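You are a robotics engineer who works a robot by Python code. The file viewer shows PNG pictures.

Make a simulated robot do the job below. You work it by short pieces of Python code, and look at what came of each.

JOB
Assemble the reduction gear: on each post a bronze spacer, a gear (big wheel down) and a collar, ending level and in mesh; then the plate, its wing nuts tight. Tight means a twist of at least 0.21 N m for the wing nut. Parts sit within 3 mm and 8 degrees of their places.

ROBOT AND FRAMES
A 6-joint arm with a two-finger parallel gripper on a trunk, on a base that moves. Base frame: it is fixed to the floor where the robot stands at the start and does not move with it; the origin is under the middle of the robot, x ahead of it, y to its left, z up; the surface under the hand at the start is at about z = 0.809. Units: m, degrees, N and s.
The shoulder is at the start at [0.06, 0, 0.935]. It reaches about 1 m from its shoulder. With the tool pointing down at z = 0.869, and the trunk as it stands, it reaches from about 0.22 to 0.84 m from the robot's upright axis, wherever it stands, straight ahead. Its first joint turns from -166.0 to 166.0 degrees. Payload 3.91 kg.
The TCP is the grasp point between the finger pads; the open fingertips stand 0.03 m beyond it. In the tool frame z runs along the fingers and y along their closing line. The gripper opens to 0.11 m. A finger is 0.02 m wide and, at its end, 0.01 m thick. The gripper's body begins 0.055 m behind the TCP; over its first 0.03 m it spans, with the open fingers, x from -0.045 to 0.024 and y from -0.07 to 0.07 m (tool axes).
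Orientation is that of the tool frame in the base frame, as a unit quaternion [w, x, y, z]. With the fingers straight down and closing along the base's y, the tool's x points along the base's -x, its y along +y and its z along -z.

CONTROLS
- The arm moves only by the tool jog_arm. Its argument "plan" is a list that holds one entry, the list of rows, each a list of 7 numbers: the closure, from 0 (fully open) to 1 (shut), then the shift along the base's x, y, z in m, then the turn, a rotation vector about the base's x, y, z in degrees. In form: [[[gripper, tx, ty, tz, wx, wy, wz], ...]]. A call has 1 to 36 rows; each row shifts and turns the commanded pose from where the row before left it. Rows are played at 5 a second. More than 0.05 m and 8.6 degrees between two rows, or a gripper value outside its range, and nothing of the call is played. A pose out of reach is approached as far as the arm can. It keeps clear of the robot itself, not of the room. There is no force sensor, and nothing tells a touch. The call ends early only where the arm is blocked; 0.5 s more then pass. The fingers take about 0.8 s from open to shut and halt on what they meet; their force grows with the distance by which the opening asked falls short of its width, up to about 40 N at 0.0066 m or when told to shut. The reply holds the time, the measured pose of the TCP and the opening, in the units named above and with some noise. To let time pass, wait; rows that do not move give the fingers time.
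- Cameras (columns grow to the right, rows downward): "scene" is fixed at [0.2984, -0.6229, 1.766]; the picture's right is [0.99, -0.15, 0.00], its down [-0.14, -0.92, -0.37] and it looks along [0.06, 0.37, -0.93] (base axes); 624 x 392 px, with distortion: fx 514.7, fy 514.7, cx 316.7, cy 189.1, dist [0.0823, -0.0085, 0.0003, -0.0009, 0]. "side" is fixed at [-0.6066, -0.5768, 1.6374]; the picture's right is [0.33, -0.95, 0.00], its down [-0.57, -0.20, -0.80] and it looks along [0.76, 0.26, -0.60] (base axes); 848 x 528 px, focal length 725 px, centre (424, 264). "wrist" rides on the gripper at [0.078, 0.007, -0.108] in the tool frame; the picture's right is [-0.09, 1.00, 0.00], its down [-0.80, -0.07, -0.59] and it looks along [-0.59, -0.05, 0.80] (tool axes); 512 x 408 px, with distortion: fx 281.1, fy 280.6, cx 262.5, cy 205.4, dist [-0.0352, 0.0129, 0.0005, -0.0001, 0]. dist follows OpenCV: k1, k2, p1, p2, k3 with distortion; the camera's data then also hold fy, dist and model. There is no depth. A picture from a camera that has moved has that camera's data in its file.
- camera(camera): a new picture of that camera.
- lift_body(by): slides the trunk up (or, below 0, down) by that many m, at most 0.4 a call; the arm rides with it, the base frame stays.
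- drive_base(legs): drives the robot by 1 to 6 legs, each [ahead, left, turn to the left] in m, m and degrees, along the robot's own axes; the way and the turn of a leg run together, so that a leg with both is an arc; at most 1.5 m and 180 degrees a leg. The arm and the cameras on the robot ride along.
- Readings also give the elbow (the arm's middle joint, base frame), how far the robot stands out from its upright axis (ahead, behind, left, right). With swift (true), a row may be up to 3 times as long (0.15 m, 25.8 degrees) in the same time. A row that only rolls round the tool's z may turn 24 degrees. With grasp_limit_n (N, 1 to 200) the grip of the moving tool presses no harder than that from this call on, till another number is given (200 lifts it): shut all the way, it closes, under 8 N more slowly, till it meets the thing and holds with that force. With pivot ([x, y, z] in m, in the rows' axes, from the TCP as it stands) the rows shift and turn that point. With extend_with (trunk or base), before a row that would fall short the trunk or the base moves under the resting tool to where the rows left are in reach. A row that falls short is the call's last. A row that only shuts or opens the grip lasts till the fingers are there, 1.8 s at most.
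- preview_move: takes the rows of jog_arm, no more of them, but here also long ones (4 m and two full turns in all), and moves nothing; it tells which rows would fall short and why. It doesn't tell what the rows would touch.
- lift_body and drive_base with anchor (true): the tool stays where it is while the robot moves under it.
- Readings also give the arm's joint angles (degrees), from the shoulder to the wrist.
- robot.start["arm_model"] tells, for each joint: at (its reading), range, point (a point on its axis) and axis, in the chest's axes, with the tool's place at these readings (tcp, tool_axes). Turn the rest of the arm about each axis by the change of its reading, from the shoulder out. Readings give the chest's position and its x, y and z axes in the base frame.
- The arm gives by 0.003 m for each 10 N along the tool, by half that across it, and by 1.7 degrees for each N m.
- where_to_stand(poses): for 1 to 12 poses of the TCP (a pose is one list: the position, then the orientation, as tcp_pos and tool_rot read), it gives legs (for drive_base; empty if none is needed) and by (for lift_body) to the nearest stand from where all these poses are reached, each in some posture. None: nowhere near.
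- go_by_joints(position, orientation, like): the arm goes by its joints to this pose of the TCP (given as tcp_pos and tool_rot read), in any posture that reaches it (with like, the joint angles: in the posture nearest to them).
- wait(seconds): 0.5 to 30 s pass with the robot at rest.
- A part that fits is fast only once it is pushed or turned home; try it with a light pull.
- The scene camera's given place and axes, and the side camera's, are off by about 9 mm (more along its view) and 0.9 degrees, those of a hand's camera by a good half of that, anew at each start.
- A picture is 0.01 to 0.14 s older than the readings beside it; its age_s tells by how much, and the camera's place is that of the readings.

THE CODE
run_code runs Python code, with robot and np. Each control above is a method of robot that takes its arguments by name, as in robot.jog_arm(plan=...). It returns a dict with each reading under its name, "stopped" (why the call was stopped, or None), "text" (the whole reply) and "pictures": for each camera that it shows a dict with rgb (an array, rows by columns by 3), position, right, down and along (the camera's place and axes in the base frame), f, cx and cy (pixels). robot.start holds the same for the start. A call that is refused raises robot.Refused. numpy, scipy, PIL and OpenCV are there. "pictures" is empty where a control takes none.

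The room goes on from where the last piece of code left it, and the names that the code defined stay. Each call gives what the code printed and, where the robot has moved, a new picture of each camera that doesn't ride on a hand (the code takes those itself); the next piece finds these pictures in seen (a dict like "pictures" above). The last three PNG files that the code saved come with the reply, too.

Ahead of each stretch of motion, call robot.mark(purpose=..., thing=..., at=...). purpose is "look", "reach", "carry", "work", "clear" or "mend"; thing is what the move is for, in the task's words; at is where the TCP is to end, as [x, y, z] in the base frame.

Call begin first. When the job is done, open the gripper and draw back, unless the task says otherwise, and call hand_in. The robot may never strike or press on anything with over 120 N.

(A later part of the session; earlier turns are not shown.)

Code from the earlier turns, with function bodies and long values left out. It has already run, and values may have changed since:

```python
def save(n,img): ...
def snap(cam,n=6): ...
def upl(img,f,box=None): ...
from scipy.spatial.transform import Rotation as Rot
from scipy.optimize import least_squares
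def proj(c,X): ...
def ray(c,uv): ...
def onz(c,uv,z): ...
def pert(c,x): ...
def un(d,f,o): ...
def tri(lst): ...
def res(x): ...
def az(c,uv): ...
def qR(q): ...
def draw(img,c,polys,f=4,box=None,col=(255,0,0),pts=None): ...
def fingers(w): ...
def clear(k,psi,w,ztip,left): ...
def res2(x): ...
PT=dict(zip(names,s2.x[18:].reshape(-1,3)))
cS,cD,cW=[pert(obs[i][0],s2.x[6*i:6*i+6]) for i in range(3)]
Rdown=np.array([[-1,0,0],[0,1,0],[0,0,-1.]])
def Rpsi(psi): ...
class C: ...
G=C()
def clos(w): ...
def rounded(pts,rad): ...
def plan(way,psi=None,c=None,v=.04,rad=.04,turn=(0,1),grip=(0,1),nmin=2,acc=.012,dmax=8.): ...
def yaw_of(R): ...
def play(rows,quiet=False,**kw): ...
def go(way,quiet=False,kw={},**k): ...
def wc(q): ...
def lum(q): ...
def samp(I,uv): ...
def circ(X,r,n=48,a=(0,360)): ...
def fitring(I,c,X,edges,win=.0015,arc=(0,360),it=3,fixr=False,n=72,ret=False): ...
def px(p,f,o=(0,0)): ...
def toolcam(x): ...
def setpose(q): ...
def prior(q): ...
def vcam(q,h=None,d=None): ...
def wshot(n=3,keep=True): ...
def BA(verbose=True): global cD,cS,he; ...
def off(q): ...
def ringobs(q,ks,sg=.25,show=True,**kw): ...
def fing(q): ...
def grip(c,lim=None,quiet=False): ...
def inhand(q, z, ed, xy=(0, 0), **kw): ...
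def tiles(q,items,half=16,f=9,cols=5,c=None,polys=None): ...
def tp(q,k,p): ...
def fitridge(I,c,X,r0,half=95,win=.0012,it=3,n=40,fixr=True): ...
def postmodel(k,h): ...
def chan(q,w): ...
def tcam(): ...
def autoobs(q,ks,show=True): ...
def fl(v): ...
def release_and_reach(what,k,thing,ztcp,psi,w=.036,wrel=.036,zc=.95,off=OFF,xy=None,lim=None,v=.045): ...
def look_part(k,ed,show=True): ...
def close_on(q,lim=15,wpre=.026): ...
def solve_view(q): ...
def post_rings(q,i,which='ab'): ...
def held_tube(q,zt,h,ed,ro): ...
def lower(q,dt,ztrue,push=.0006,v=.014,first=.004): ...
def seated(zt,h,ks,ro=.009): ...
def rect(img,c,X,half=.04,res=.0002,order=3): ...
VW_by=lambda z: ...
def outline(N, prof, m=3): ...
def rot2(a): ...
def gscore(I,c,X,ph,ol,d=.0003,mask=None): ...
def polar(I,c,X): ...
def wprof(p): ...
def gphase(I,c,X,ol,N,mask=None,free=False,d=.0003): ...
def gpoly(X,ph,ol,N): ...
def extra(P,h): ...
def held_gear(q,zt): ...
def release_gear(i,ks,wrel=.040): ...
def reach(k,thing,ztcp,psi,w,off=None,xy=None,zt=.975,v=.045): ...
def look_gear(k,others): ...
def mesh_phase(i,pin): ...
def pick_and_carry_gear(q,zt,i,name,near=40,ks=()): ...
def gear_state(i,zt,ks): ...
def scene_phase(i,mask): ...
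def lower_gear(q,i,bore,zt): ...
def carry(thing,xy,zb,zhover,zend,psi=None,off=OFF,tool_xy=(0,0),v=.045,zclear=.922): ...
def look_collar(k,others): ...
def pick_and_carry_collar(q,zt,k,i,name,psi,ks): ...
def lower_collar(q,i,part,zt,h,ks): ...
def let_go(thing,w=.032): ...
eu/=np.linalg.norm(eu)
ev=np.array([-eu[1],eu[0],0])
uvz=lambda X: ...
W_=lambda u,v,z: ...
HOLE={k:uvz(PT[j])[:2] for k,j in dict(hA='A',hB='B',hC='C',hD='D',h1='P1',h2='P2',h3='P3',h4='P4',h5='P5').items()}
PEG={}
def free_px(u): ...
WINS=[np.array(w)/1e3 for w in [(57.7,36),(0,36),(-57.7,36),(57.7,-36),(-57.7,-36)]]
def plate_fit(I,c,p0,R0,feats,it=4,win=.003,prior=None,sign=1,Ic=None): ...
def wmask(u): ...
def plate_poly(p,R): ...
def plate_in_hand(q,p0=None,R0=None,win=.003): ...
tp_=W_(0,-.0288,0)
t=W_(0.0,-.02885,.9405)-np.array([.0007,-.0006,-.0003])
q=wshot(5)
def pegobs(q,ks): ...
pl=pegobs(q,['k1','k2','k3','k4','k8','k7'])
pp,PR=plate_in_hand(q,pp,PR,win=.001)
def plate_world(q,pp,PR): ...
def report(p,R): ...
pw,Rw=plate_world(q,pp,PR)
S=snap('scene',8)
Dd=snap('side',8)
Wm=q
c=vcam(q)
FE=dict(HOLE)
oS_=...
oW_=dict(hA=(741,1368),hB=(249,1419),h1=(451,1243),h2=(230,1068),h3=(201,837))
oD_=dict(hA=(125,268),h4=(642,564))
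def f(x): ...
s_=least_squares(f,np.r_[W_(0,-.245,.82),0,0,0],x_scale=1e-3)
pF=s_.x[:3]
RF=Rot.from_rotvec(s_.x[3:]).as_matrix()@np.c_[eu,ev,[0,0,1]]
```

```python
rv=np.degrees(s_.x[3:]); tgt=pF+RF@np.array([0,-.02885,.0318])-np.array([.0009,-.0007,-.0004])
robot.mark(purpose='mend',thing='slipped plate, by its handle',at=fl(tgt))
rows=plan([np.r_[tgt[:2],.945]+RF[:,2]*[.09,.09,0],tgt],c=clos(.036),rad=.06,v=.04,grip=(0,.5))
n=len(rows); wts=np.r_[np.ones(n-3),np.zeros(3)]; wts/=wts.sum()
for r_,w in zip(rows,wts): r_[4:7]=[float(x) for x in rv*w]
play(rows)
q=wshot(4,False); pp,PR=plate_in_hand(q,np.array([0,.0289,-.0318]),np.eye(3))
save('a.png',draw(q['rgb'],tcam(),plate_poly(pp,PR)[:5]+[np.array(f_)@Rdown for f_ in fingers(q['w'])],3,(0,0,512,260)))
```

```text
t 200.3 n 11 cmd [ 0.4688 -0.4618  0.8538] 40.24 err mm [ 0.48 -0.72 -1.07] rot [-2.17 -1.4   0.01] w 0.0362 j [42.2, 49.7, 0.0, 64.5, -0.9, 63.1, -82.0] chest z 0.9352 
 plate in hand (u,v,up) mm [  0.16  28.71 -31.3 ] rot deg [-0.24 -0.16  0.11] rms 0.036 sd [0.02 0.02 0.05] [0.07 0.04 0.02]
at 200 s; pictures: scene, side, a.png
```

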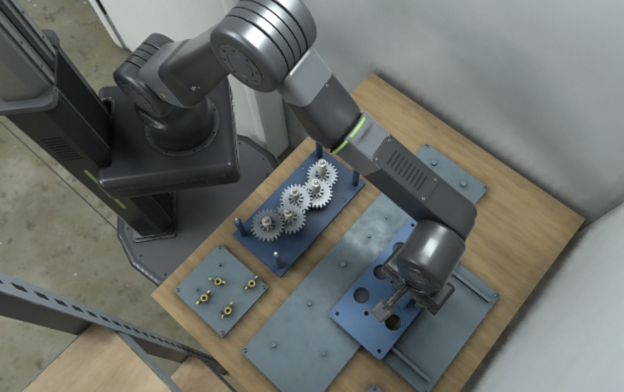

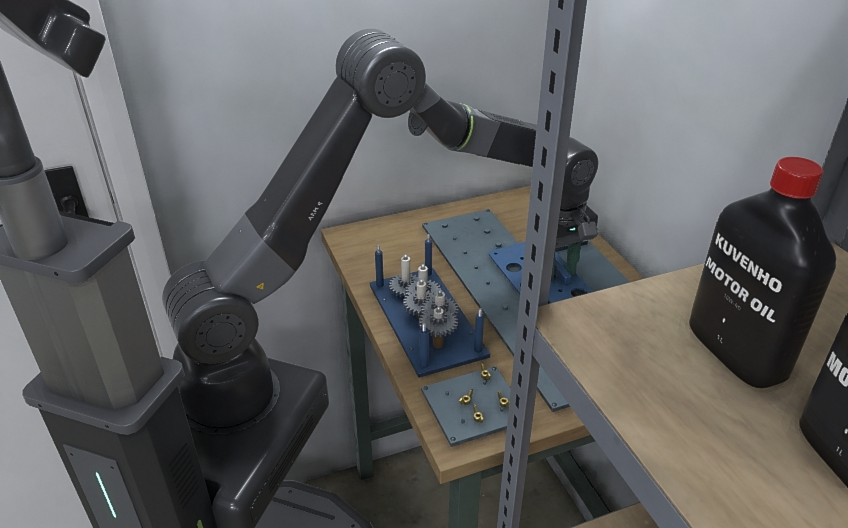

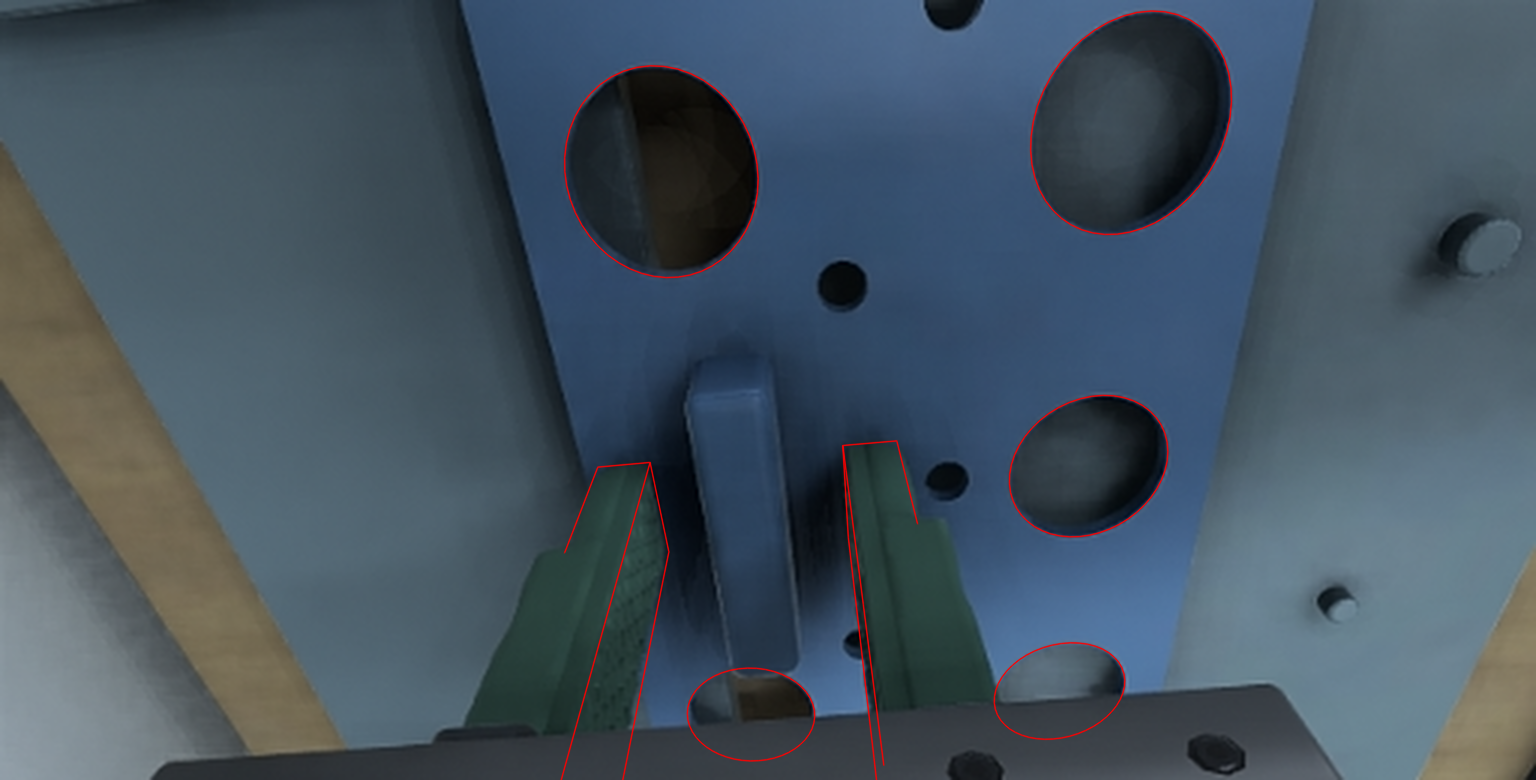

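```python
play([[1.,0,0,0,0,0,0]],grasp_limit_n=200); assert .010<G.last['width']<.016
q=wshot(2,False); pp0,PR0=plate_in_hand(q,pp,PR)
robot.mark(purpose='carry',thing='plate onto the studs and posts',at=fl([tp_[0],tp_[1],.919]))
rows=plan([G.p+[0,0,.03]],v=.006,acc=.003)
n=len(rows); wts=np.r_[0,0,np.ones(n-2)]; wts/=wts.sum()
for r_,w in zip(rows,wts): r_[4:7]=[float(x) for x in -rv*w]
play(rows)
q=wshot(3,False); pp,PR=plate_in_hand(q,pp0,PR0)
save('a.png',draw(q['rgb'],tcam(),plate_poly(pp,PR)[:5],3,(0,0,512,260)))
```

```text
t 201.0 n 1 cmd [ 0.4688 -0.4618  0.8538] 40.24 err mm [ 0.58 -0.32 -1.17] rot [-2.21 -1.3   0.01] w 0.0136 j [42.2, 49.7, 0.0, 64.5, -0.9, 63.2, -82.0] chest z 0.9352 
 plate in hand (u,v,up) mm [ -0.16  28.85 -31.28] rot deg [-0.18 -0.16  0.13] rms 0.038 sd [0.02 0.02 0.07] [0.09 0.05 0.02]
t 202.9 n 8 cmd [ 0.4688 -0.4618  0.8838] 40.5 err mm [-0.82 -0.82 -1.87] rot [-0.15  0.07  0.25] w 0.0135 j [42.3, 48.8, 0.0, 60.8, -0.3, 70.4, -82.9] chest z 0.9352 
 plate in hand (u,v,up) mm [ -0.17  28.87 -31.33] rot deg [-0.11 -0.2   0.13] rms 0.049 sd [0.02 0.02 0.07] [0.1  0.05 0.02]
at 203 s; pictures: scene, side, a.png
```

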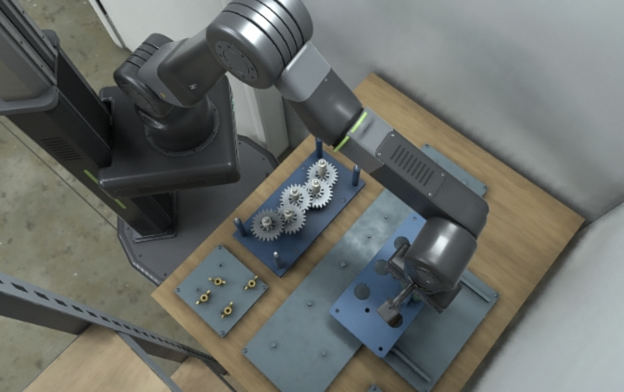

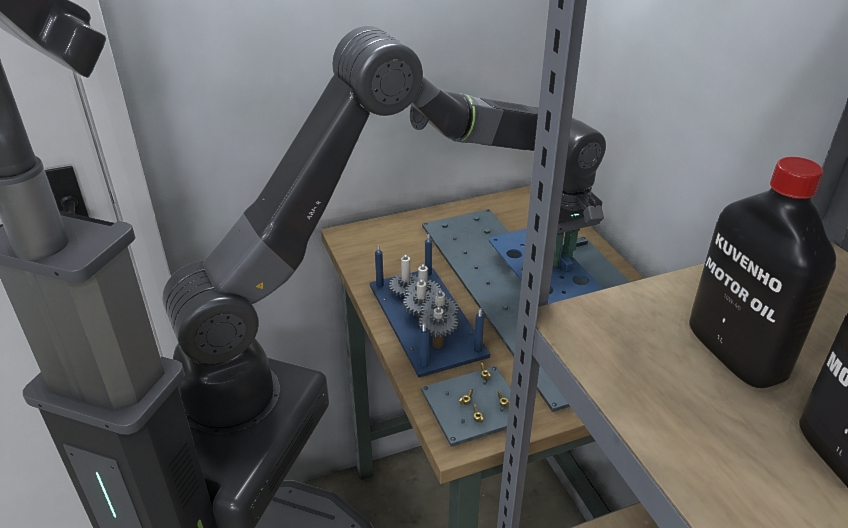

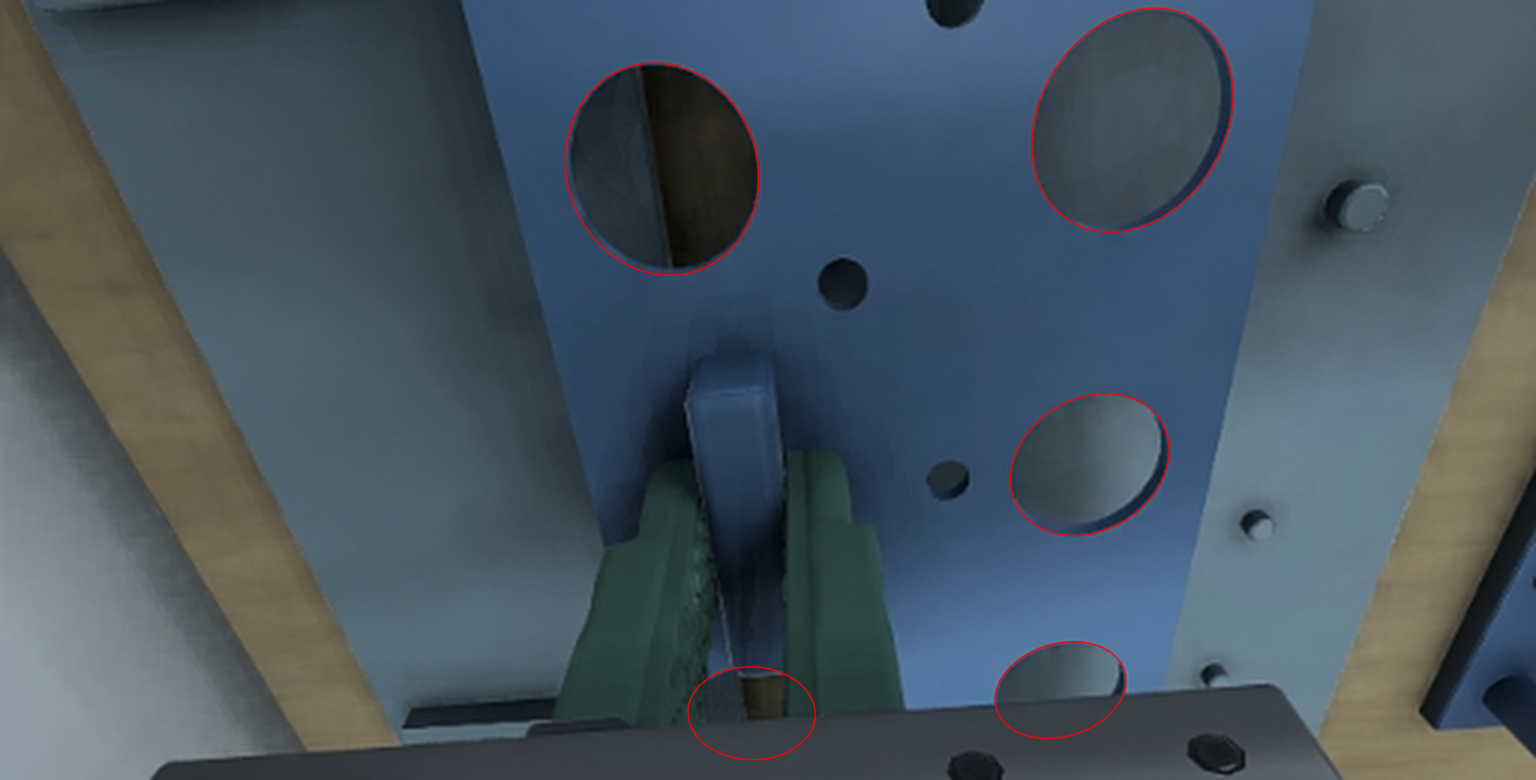

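```python
t1=W_(.001,-.02885-.125,.952)
go([np.r_[G.p[:2],.952],t1],rad=.06,v=.017,acc=.004)
q=wshot(3,False); print(G.last['width']); assert G.last['width']>.012
pp,PR=plate_in_hand(q,pp,PR,win=.0015)
save('a.png',draw(q['rgb'],tcam(),plate_poly(pp,PR)[:5],3,(0,0,512,260)))
```

```text
t 206.1 n 14 cmd [ 0.397  -0.3797  0.952 ] 40.5 err mm [ 0.5  -1.55 -0.3 ] rot [-0.15  0.07  0.21] w 0.0135 j [40.9, 31.6, 0.0, 78.5, -0.3, 69.8, -81.4] chest z 0.9352 
0.0135
 plate in hand (u,v,up) mm [ -0.17  28.88 -31.13] rot deg [-0.36 -0.18  0.09] rms 0.041 sd [0.02 0.02 0.08] [0.11 0.06 0.02]
at 206 s; pictures: scene, side, a.png
```

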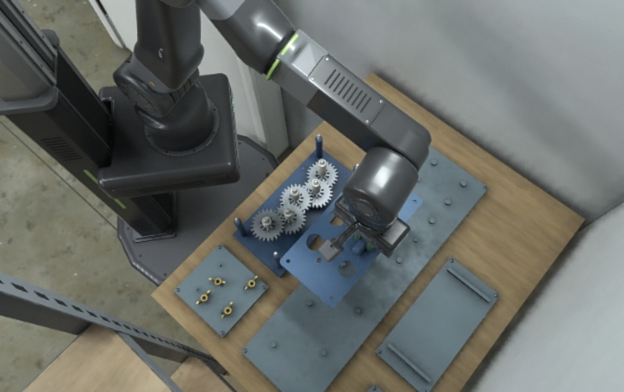

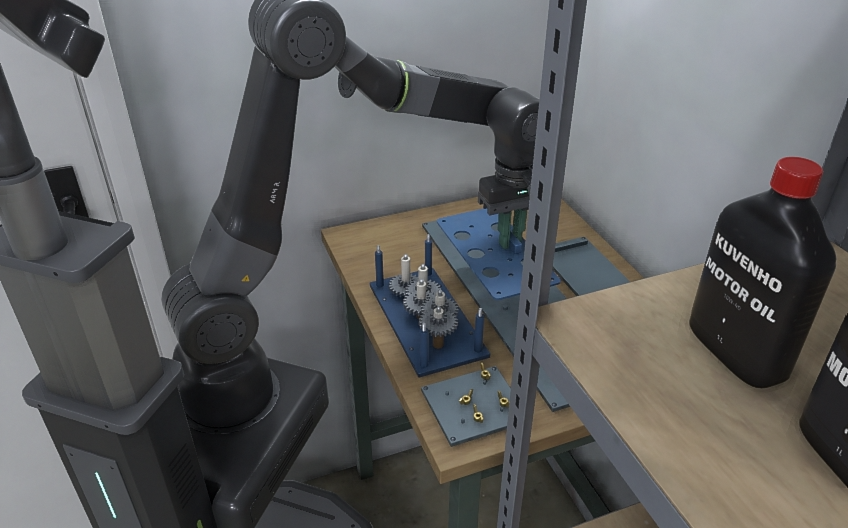

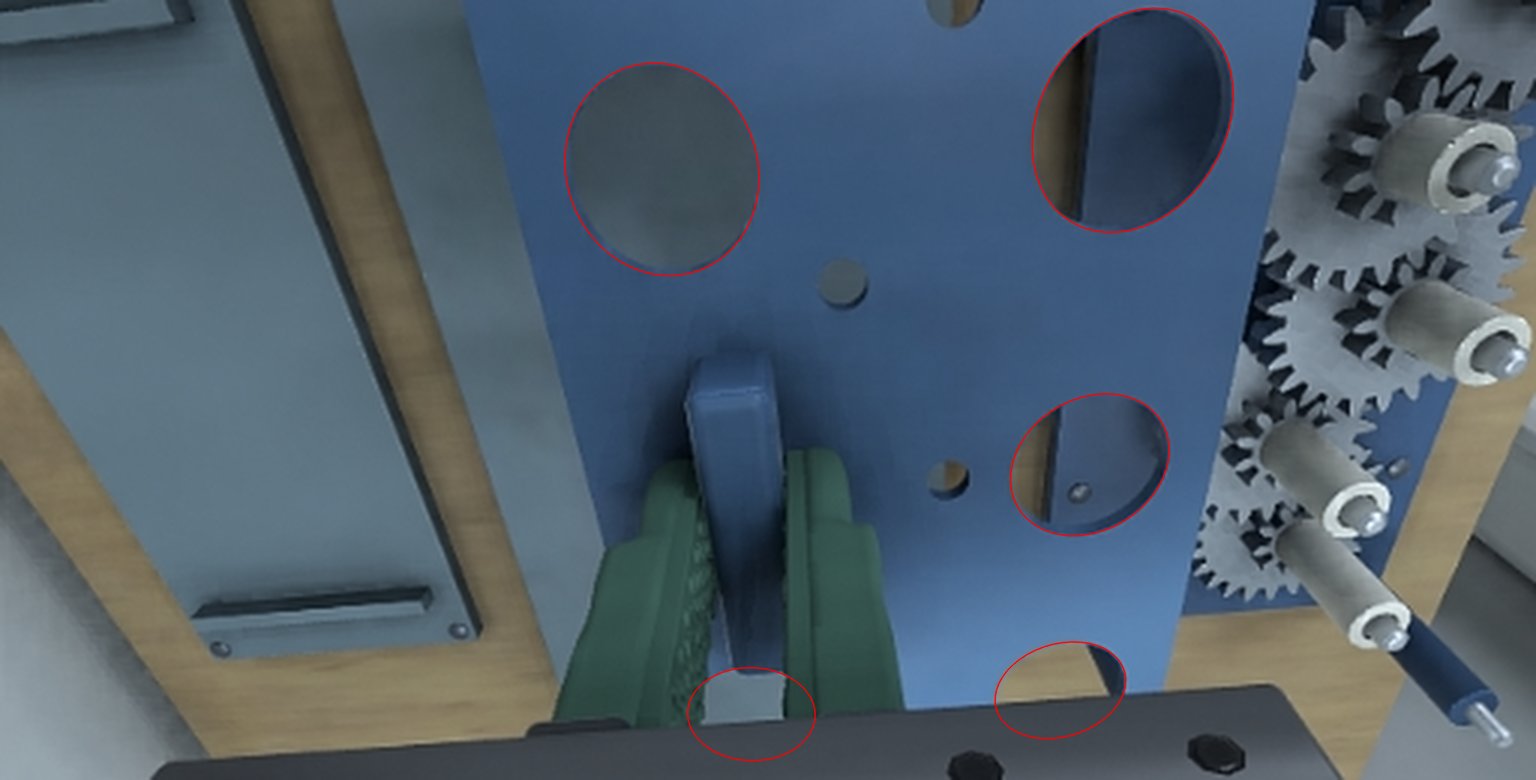

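```python
t=W_(0.0002,-.02887,.9368)-np.array([.0008,-.0007,-.0005])
go([np.r_[t[:2],.952],t],rad=.014,v=.017,acc=.004,psi=40.3)
print(G.last['width']); assert G.last['width']>.012
q=wshot(5); pl=pegobs(q,['k1','k2','k3','k4','k8','k7']); solve_view(q); c=vcam(q)
pp,PR=plate_in_hand(q,pp,PR,win=.001)
pw,Rw=plate_world(q,pp,PR); report(pw,Rw)
save('a.png',draw(q['rgb'],c,pl+plate_poly(pw,Rw)[:5],3,(0,0,512,260),pts=[PT['P3'],PT['P4'],PT['P5'],PT['bsC'],PT['bsD'],PT['bsA']]))
S=snap('scene',8); Dd=snap('side',8); S['I']=lum(S); Dd['I']=lum(Dd)
save('b.png',draw(S['rgb'],cS,plate_poly(pw,Rw),8,(220,115,380,285)))
save('c.png',draw(Dd['rgb'],cD,plate_poly(pw,Rw),9,(360,215,505,350)))
```

```text
t 209.0 n 13 cmd [ 0.3144 -0.2845  0.9373] 40.3 err mm [ 1.27 -0.78 -2.  ] rot [-0.15  0.07  0.41] w 0.0135 j [38.2, 18.1, 0.0, 100.9, -0.3, 61.0, -78.7] chest z 0.9345 
0.0135
k1 [4.11] 0.08 [-0.44  0.22  0.  ]
k2 [2.75] 0.12 [-0.18  0.15  0.  ]
k3 [2.5] 0.09 [0.12 0.49 0.  ]
k4 [5.61] 0.1 [-0.25  0.09  0.  ]
k8 [2.96] 0.09 [0.58 0.26 0.  ]
view rms 0.16 true-cmd [ 1.36 -0.8  -1.23] -tcp [ 0.1  -0.03  0.77] rot [-0.09  0.11  0.23]
 plate in hand (u,v,up) mm [ -0.17  28.91 -31.22] rot deg [-0.2  -0.19  0.12] rms 0.042 sd [0.02 0.02 0.07] [0.1  0.05 0.02]
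   hA hole-stud (u,v) mm [ 0.17 -0.11] top z 0.9048
   hB hole-stud (u,v) mm [ 0.42 -0.11] top z 0.9051
   hC hole-stud (u,v) mm [ 0.42 -0.7 ] top z 0.9049
   hD hole-stud (u,v) mm [ 0.17 -0.7 ] top z 0.9046
at 209 s; pictures: scene, side, a.png, b.png, c.png
```

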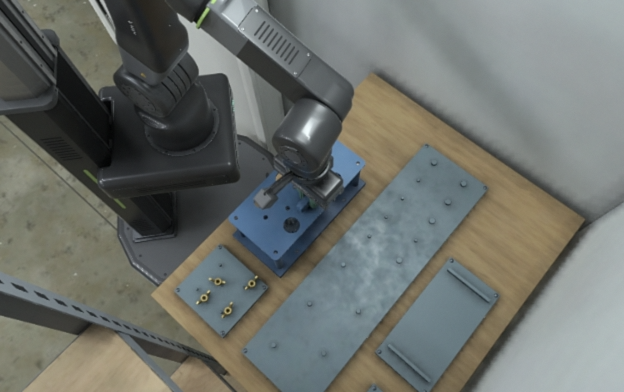

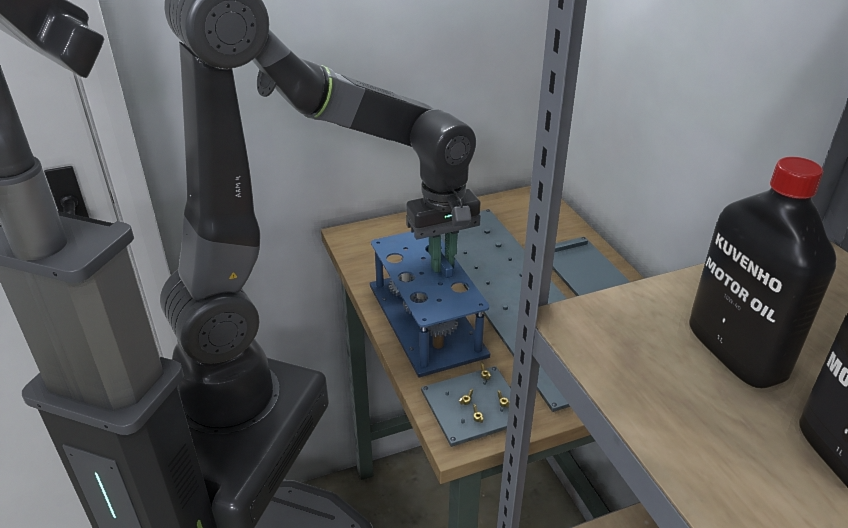

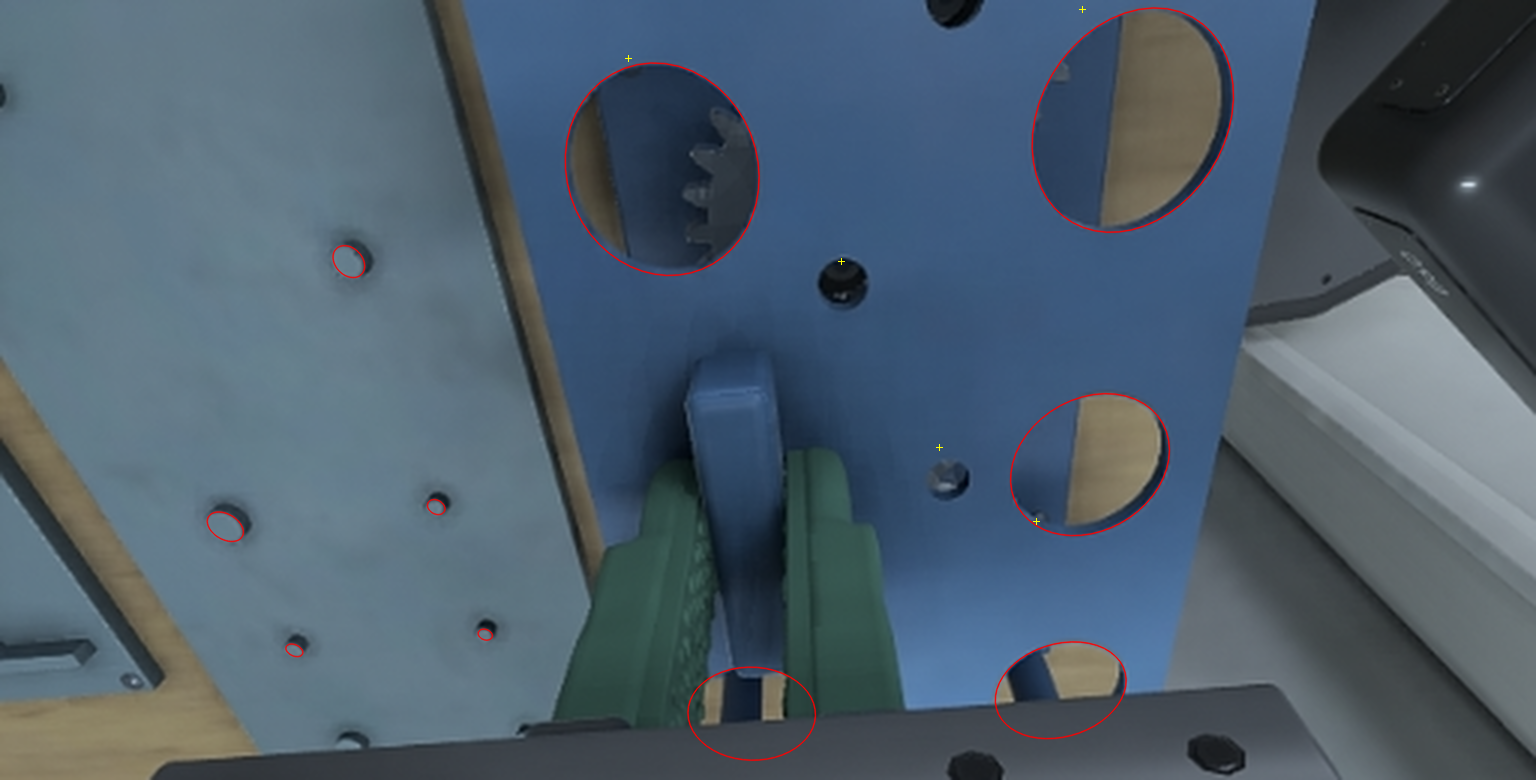

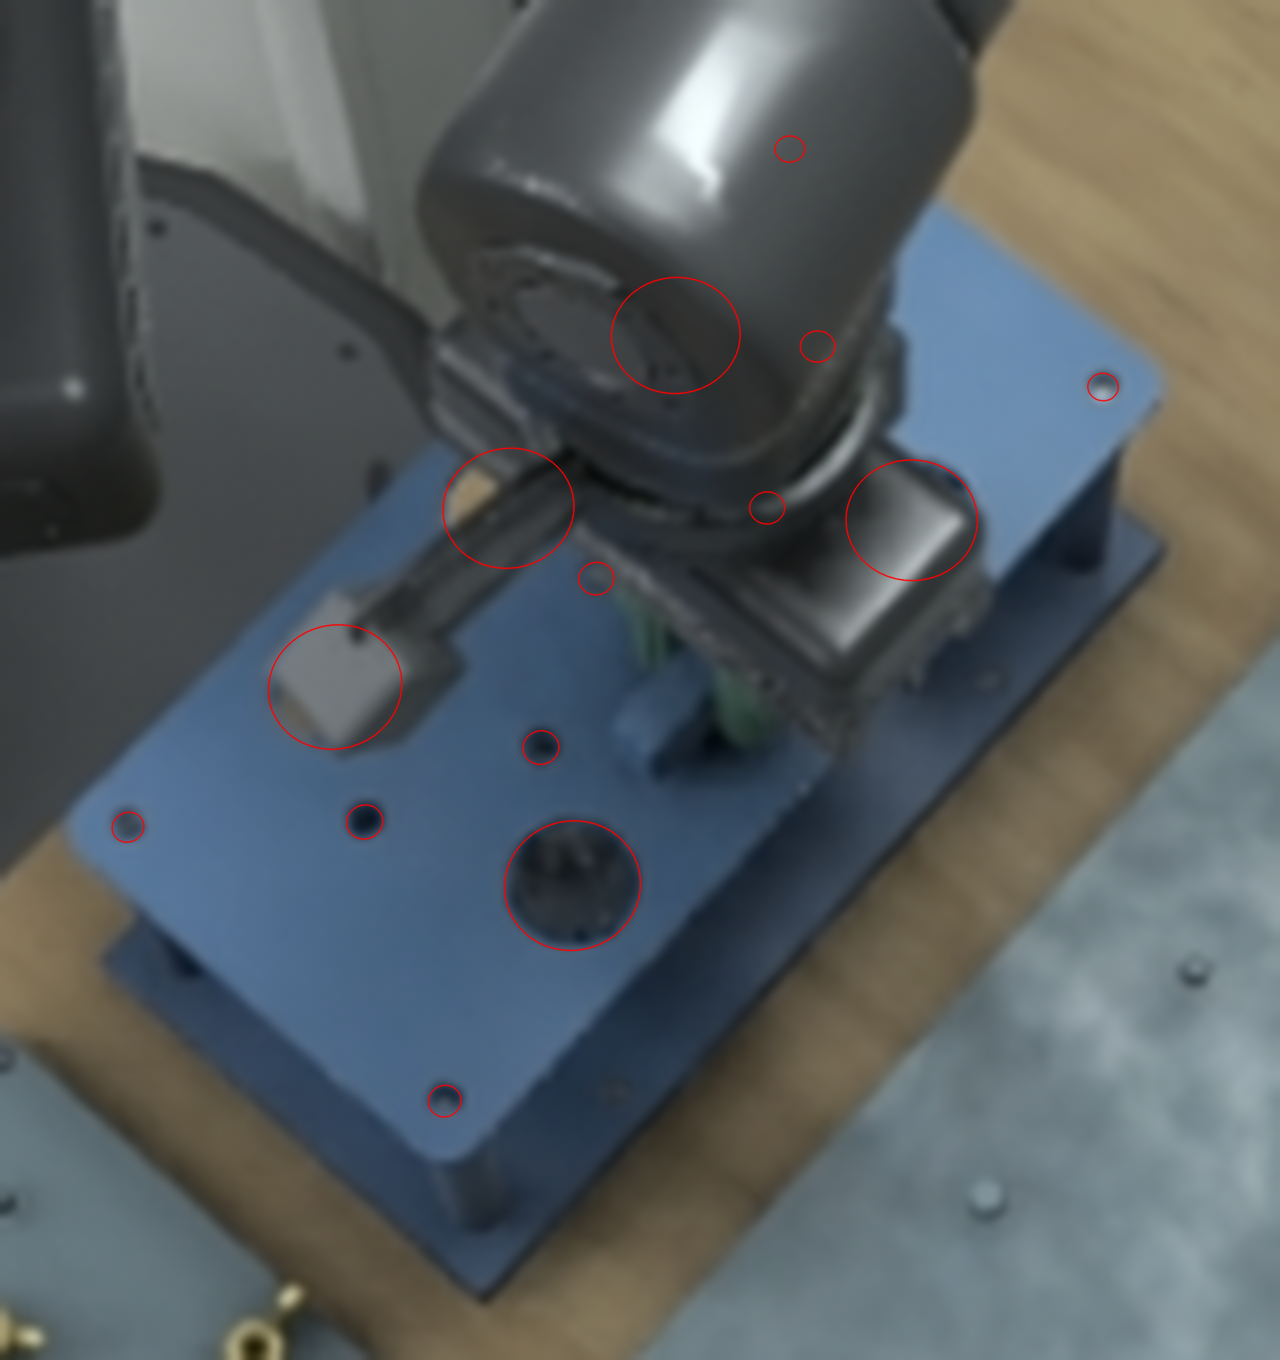

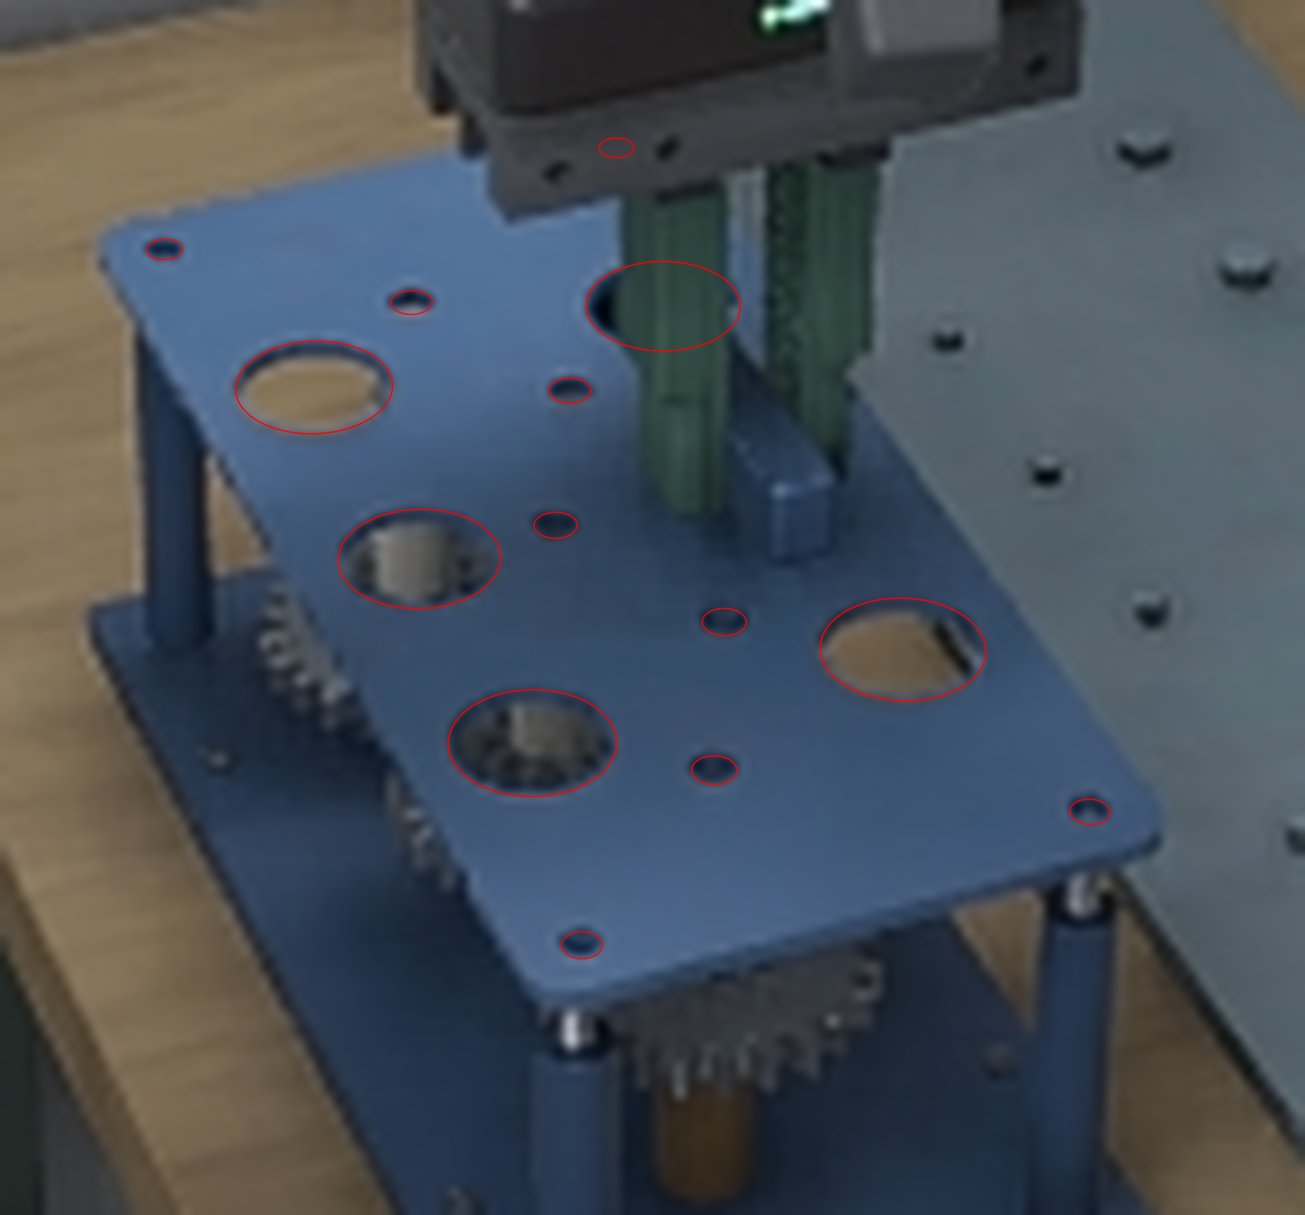

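```python
print(G.last)
q=wshot(4); save('w.png',upl(q['rgb'],2))
s=snap('scene'); save('s.png',upl(s['rgb'],2))
d=snap('side'); save('d.png',upl(d['rgb'],2))
```

```text
{'stopped': None, 'text': "time: 209.0\ntcp_pos: [0.3157, -0.2853, 0.9353]\ntool_rot: [-0.001, -0.348, 0.938, -0.001]\nwidth: 0.0135\njoint angles: [38.2, 18.1, 0.0, 100.9, -0.3, 61.0, -78.7]\nelbow: [0.125, -0.0552, 1.3588]\njoints allow a turn about the tool's z of: [250.0, -90.0]\ntrunk travel left (down, up): [-0.35, 0.19]\nrobot x, y, heading: [-0.0011, -0.0005, 0.0]\nstands out: [0.413, 0.28, 0.28, 0.354]\nchest position: [-0.0001, -0.0012, 0.9345]\nchest axes: [[1.0, 0.0, -0.0005], [0.0, 1.0, 0.0009], [0.0005, -0.0009, 1.0]]", 'time': 209.0, 'tcp_pos': [0.3157, -0.2853, 0.9353], 'tool_rot': [-0.001, -0.348, 0.938, -0.001], 'width': 0.0135, 'joint angles': [38.2, 18.1, 0.0, 100.9, -0.3, 61.0, -78.7], 'elbow': [0.125, -0.0552, 1.3588], "joints allow a turn about the tool's z of": [250.0, -90.0], 'trunk travel left (down, up)': [-0.35, 0.19], 'robot x, y, heading': [-0.0011, -0.0005, 0.0], 'stands out': [0.413, 0.28, 0.28, 0.354], 'chest position': [-0.0001, -0.0012, 0.9345], 'chest axes': [[1.0, 0.0, -0.0005], [0.0, 1.0, 0.0009], [0.0005, -0.0009, 1.0]], 'pictures': {}}
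at 209 s; pictures: w.png, s.png, d.png
```

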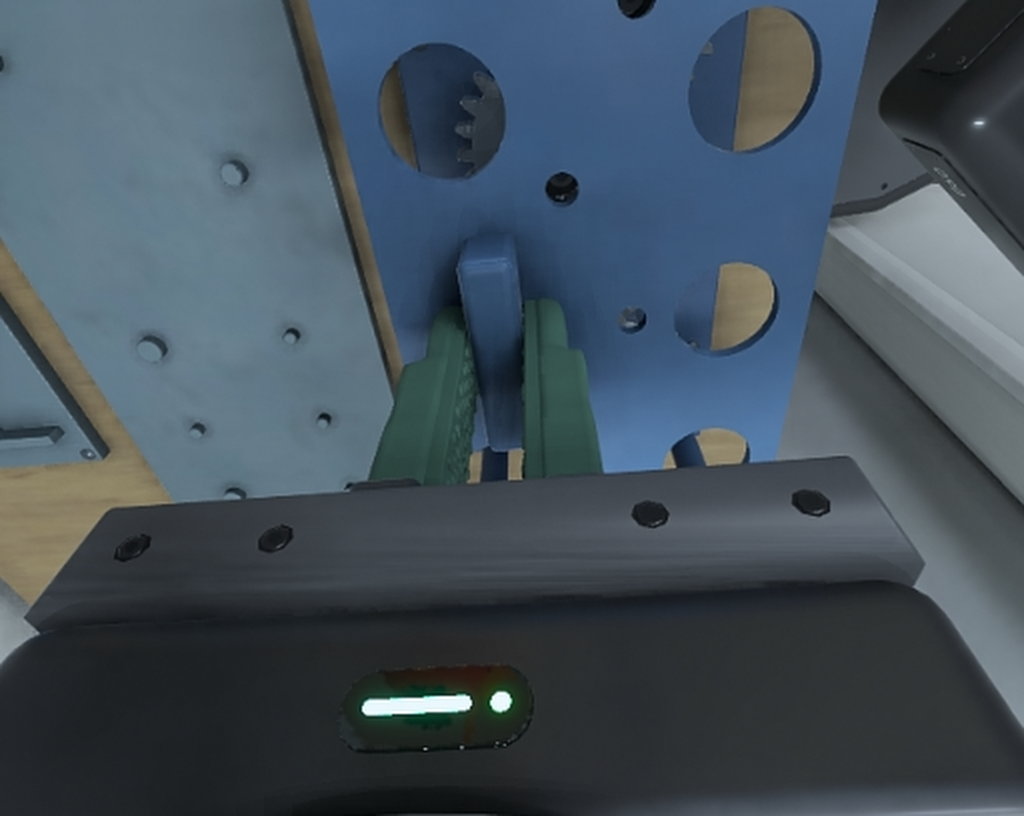

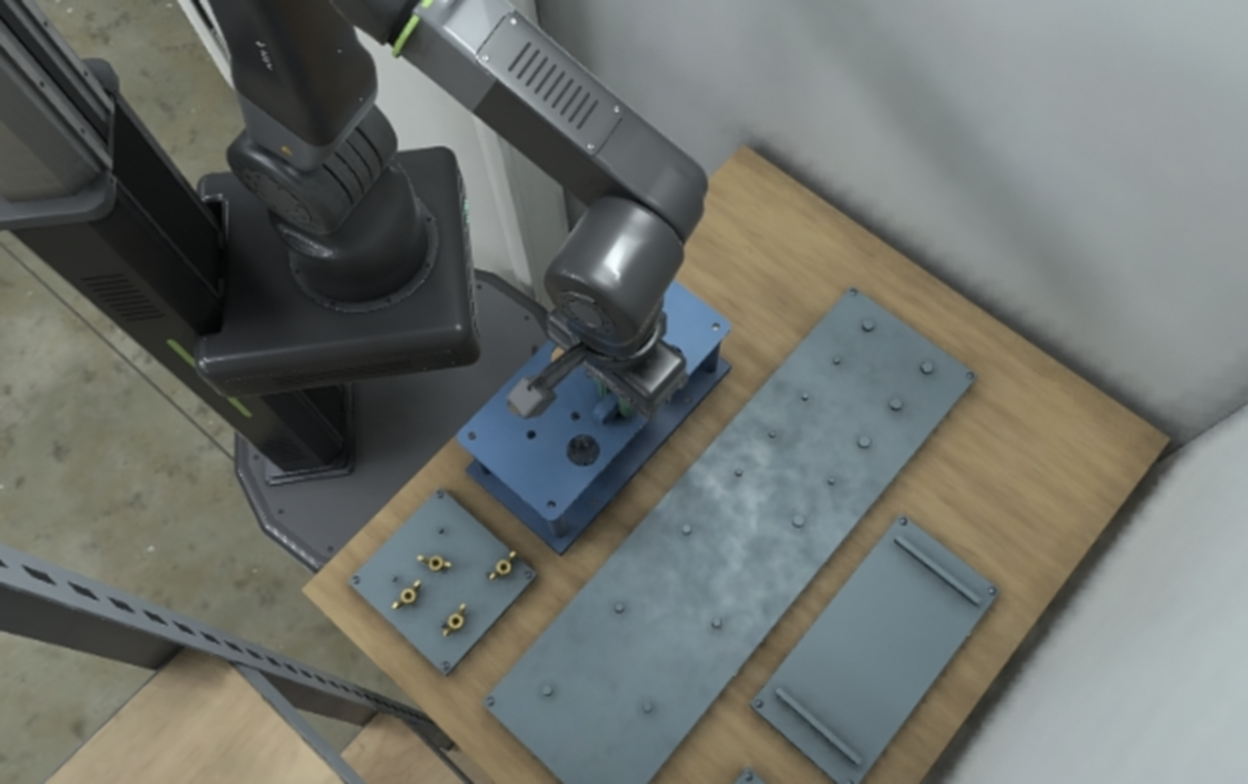

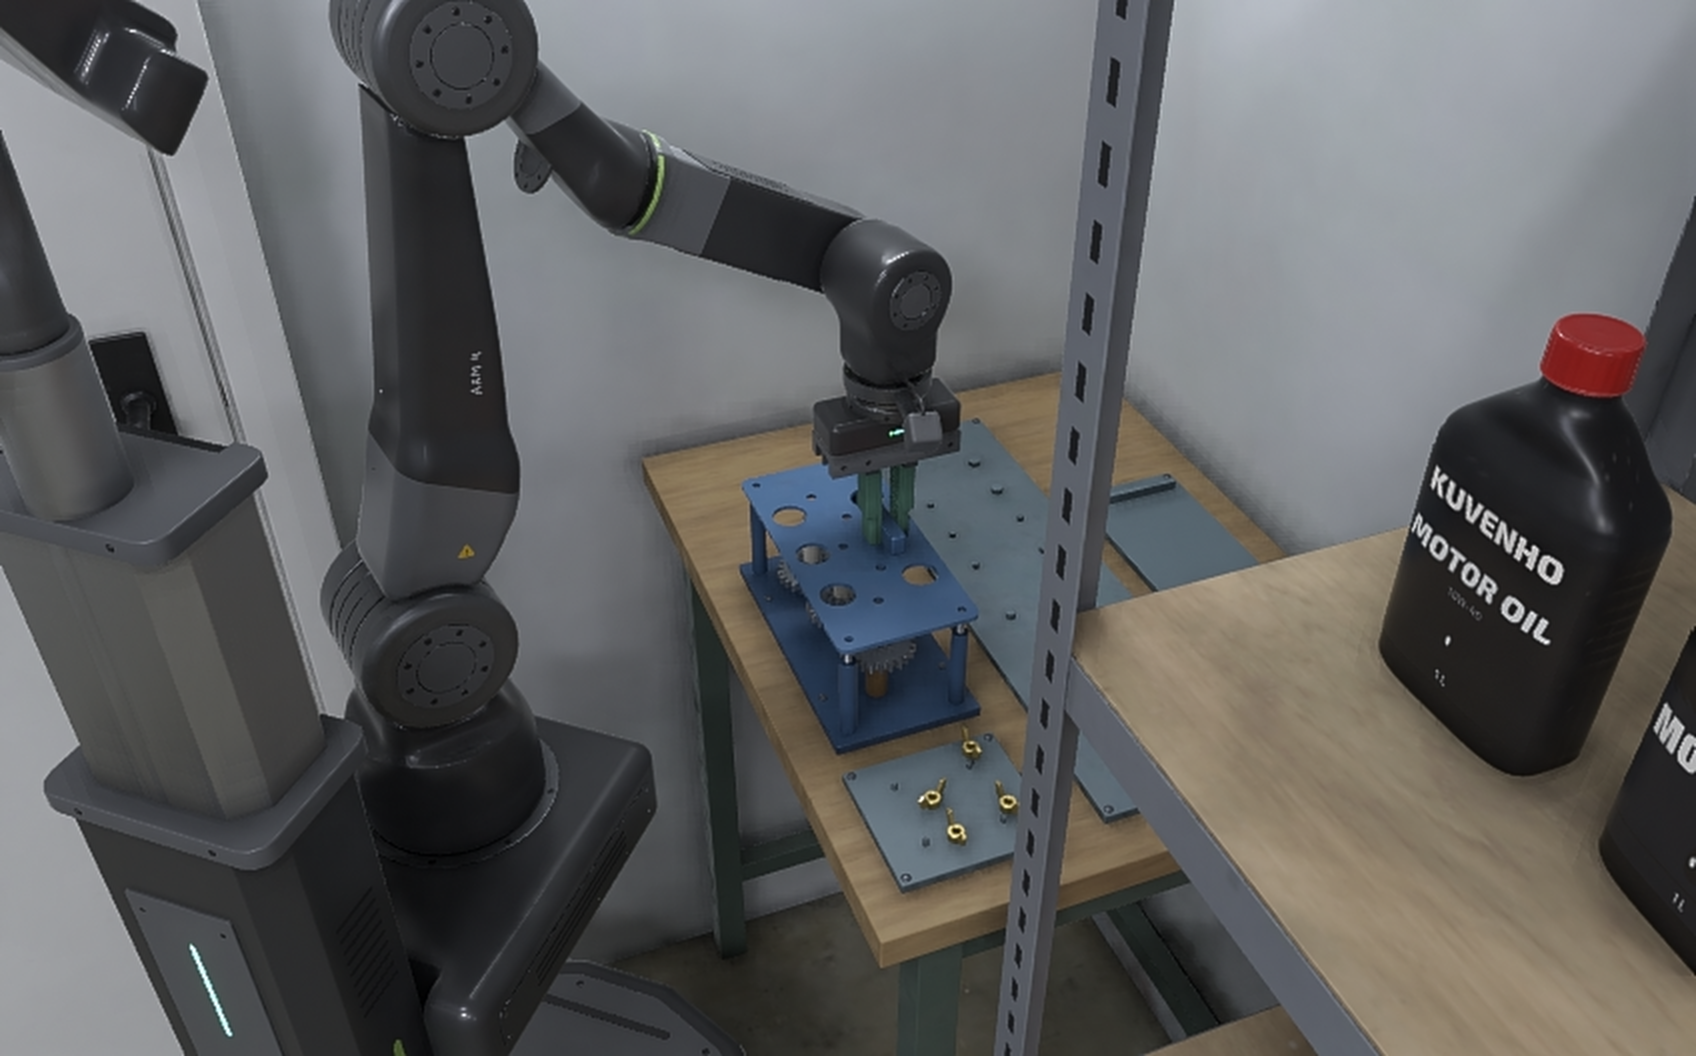

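```python
d=-.0003*np.r_[eu[:2],0]+.0004*np.r_[ev[:2],0]
rows=[[1.,float(d[0]),float(d[1]),-.0012,0,0,-.15]]+[[1.,0,0,-.0015,0,0,0] for _ in range(5)]
play(rows)
q=wshot(4); p2,R2=plate_in_hand(q,pp,PR,win=.002)
print(np.round(pp*1e3,2),np.round(Rot.from_matrix(PR).as_rotvec(degrees=True),2))
pw,Rw=plate_world(q,p2,R2); report(pw,Rw)
save('w.png',upl(q['rgb'],2))
s=snap('scene'); save('s.png',upl(s['rgb'],6,(210,120,390,290)))
d=snap('side'); save('d.png',upl(d['rgb'],6,(350,210,520,390)))
```

```text
t 210.5 n 6 cmd [ 0.3139 -0.2844  0.9286] 40.15 err mm [-0.45 -1.59 -1.9 ] rot [ 0.25 -0.03 -0.02] w 0.0135 j [38.6, 18.9, 0.0, 101.4, 0.2, 59.8, -78.9] chest z 0.9345 
 plate in hand (u,v,up) mm [ -0.17  28.91 -31.25] rot deg [-0.13 -0.19  0.13] rms 0.047 sd [0.02 0.02 0.07] [0.09 0.05 0.02]
[ -0.17  28.91 -31.22] [-0.2  -0.19  0.12]
   hA hole-stud (u,v) mm [-0.23 -0.39] top z 0.8973
   hB hole-stud (u,v) mm [-0.62 -0.39] top z 0.8972
   hC hole-stud (u,v) mm [-0.62  0.53] top z 0.8959
   hD hole-stud (u,v) mm [-0.22  0.53] top z 0.8960
at 211 s; pictures: scene, side, w.png, s.png, d.png
```

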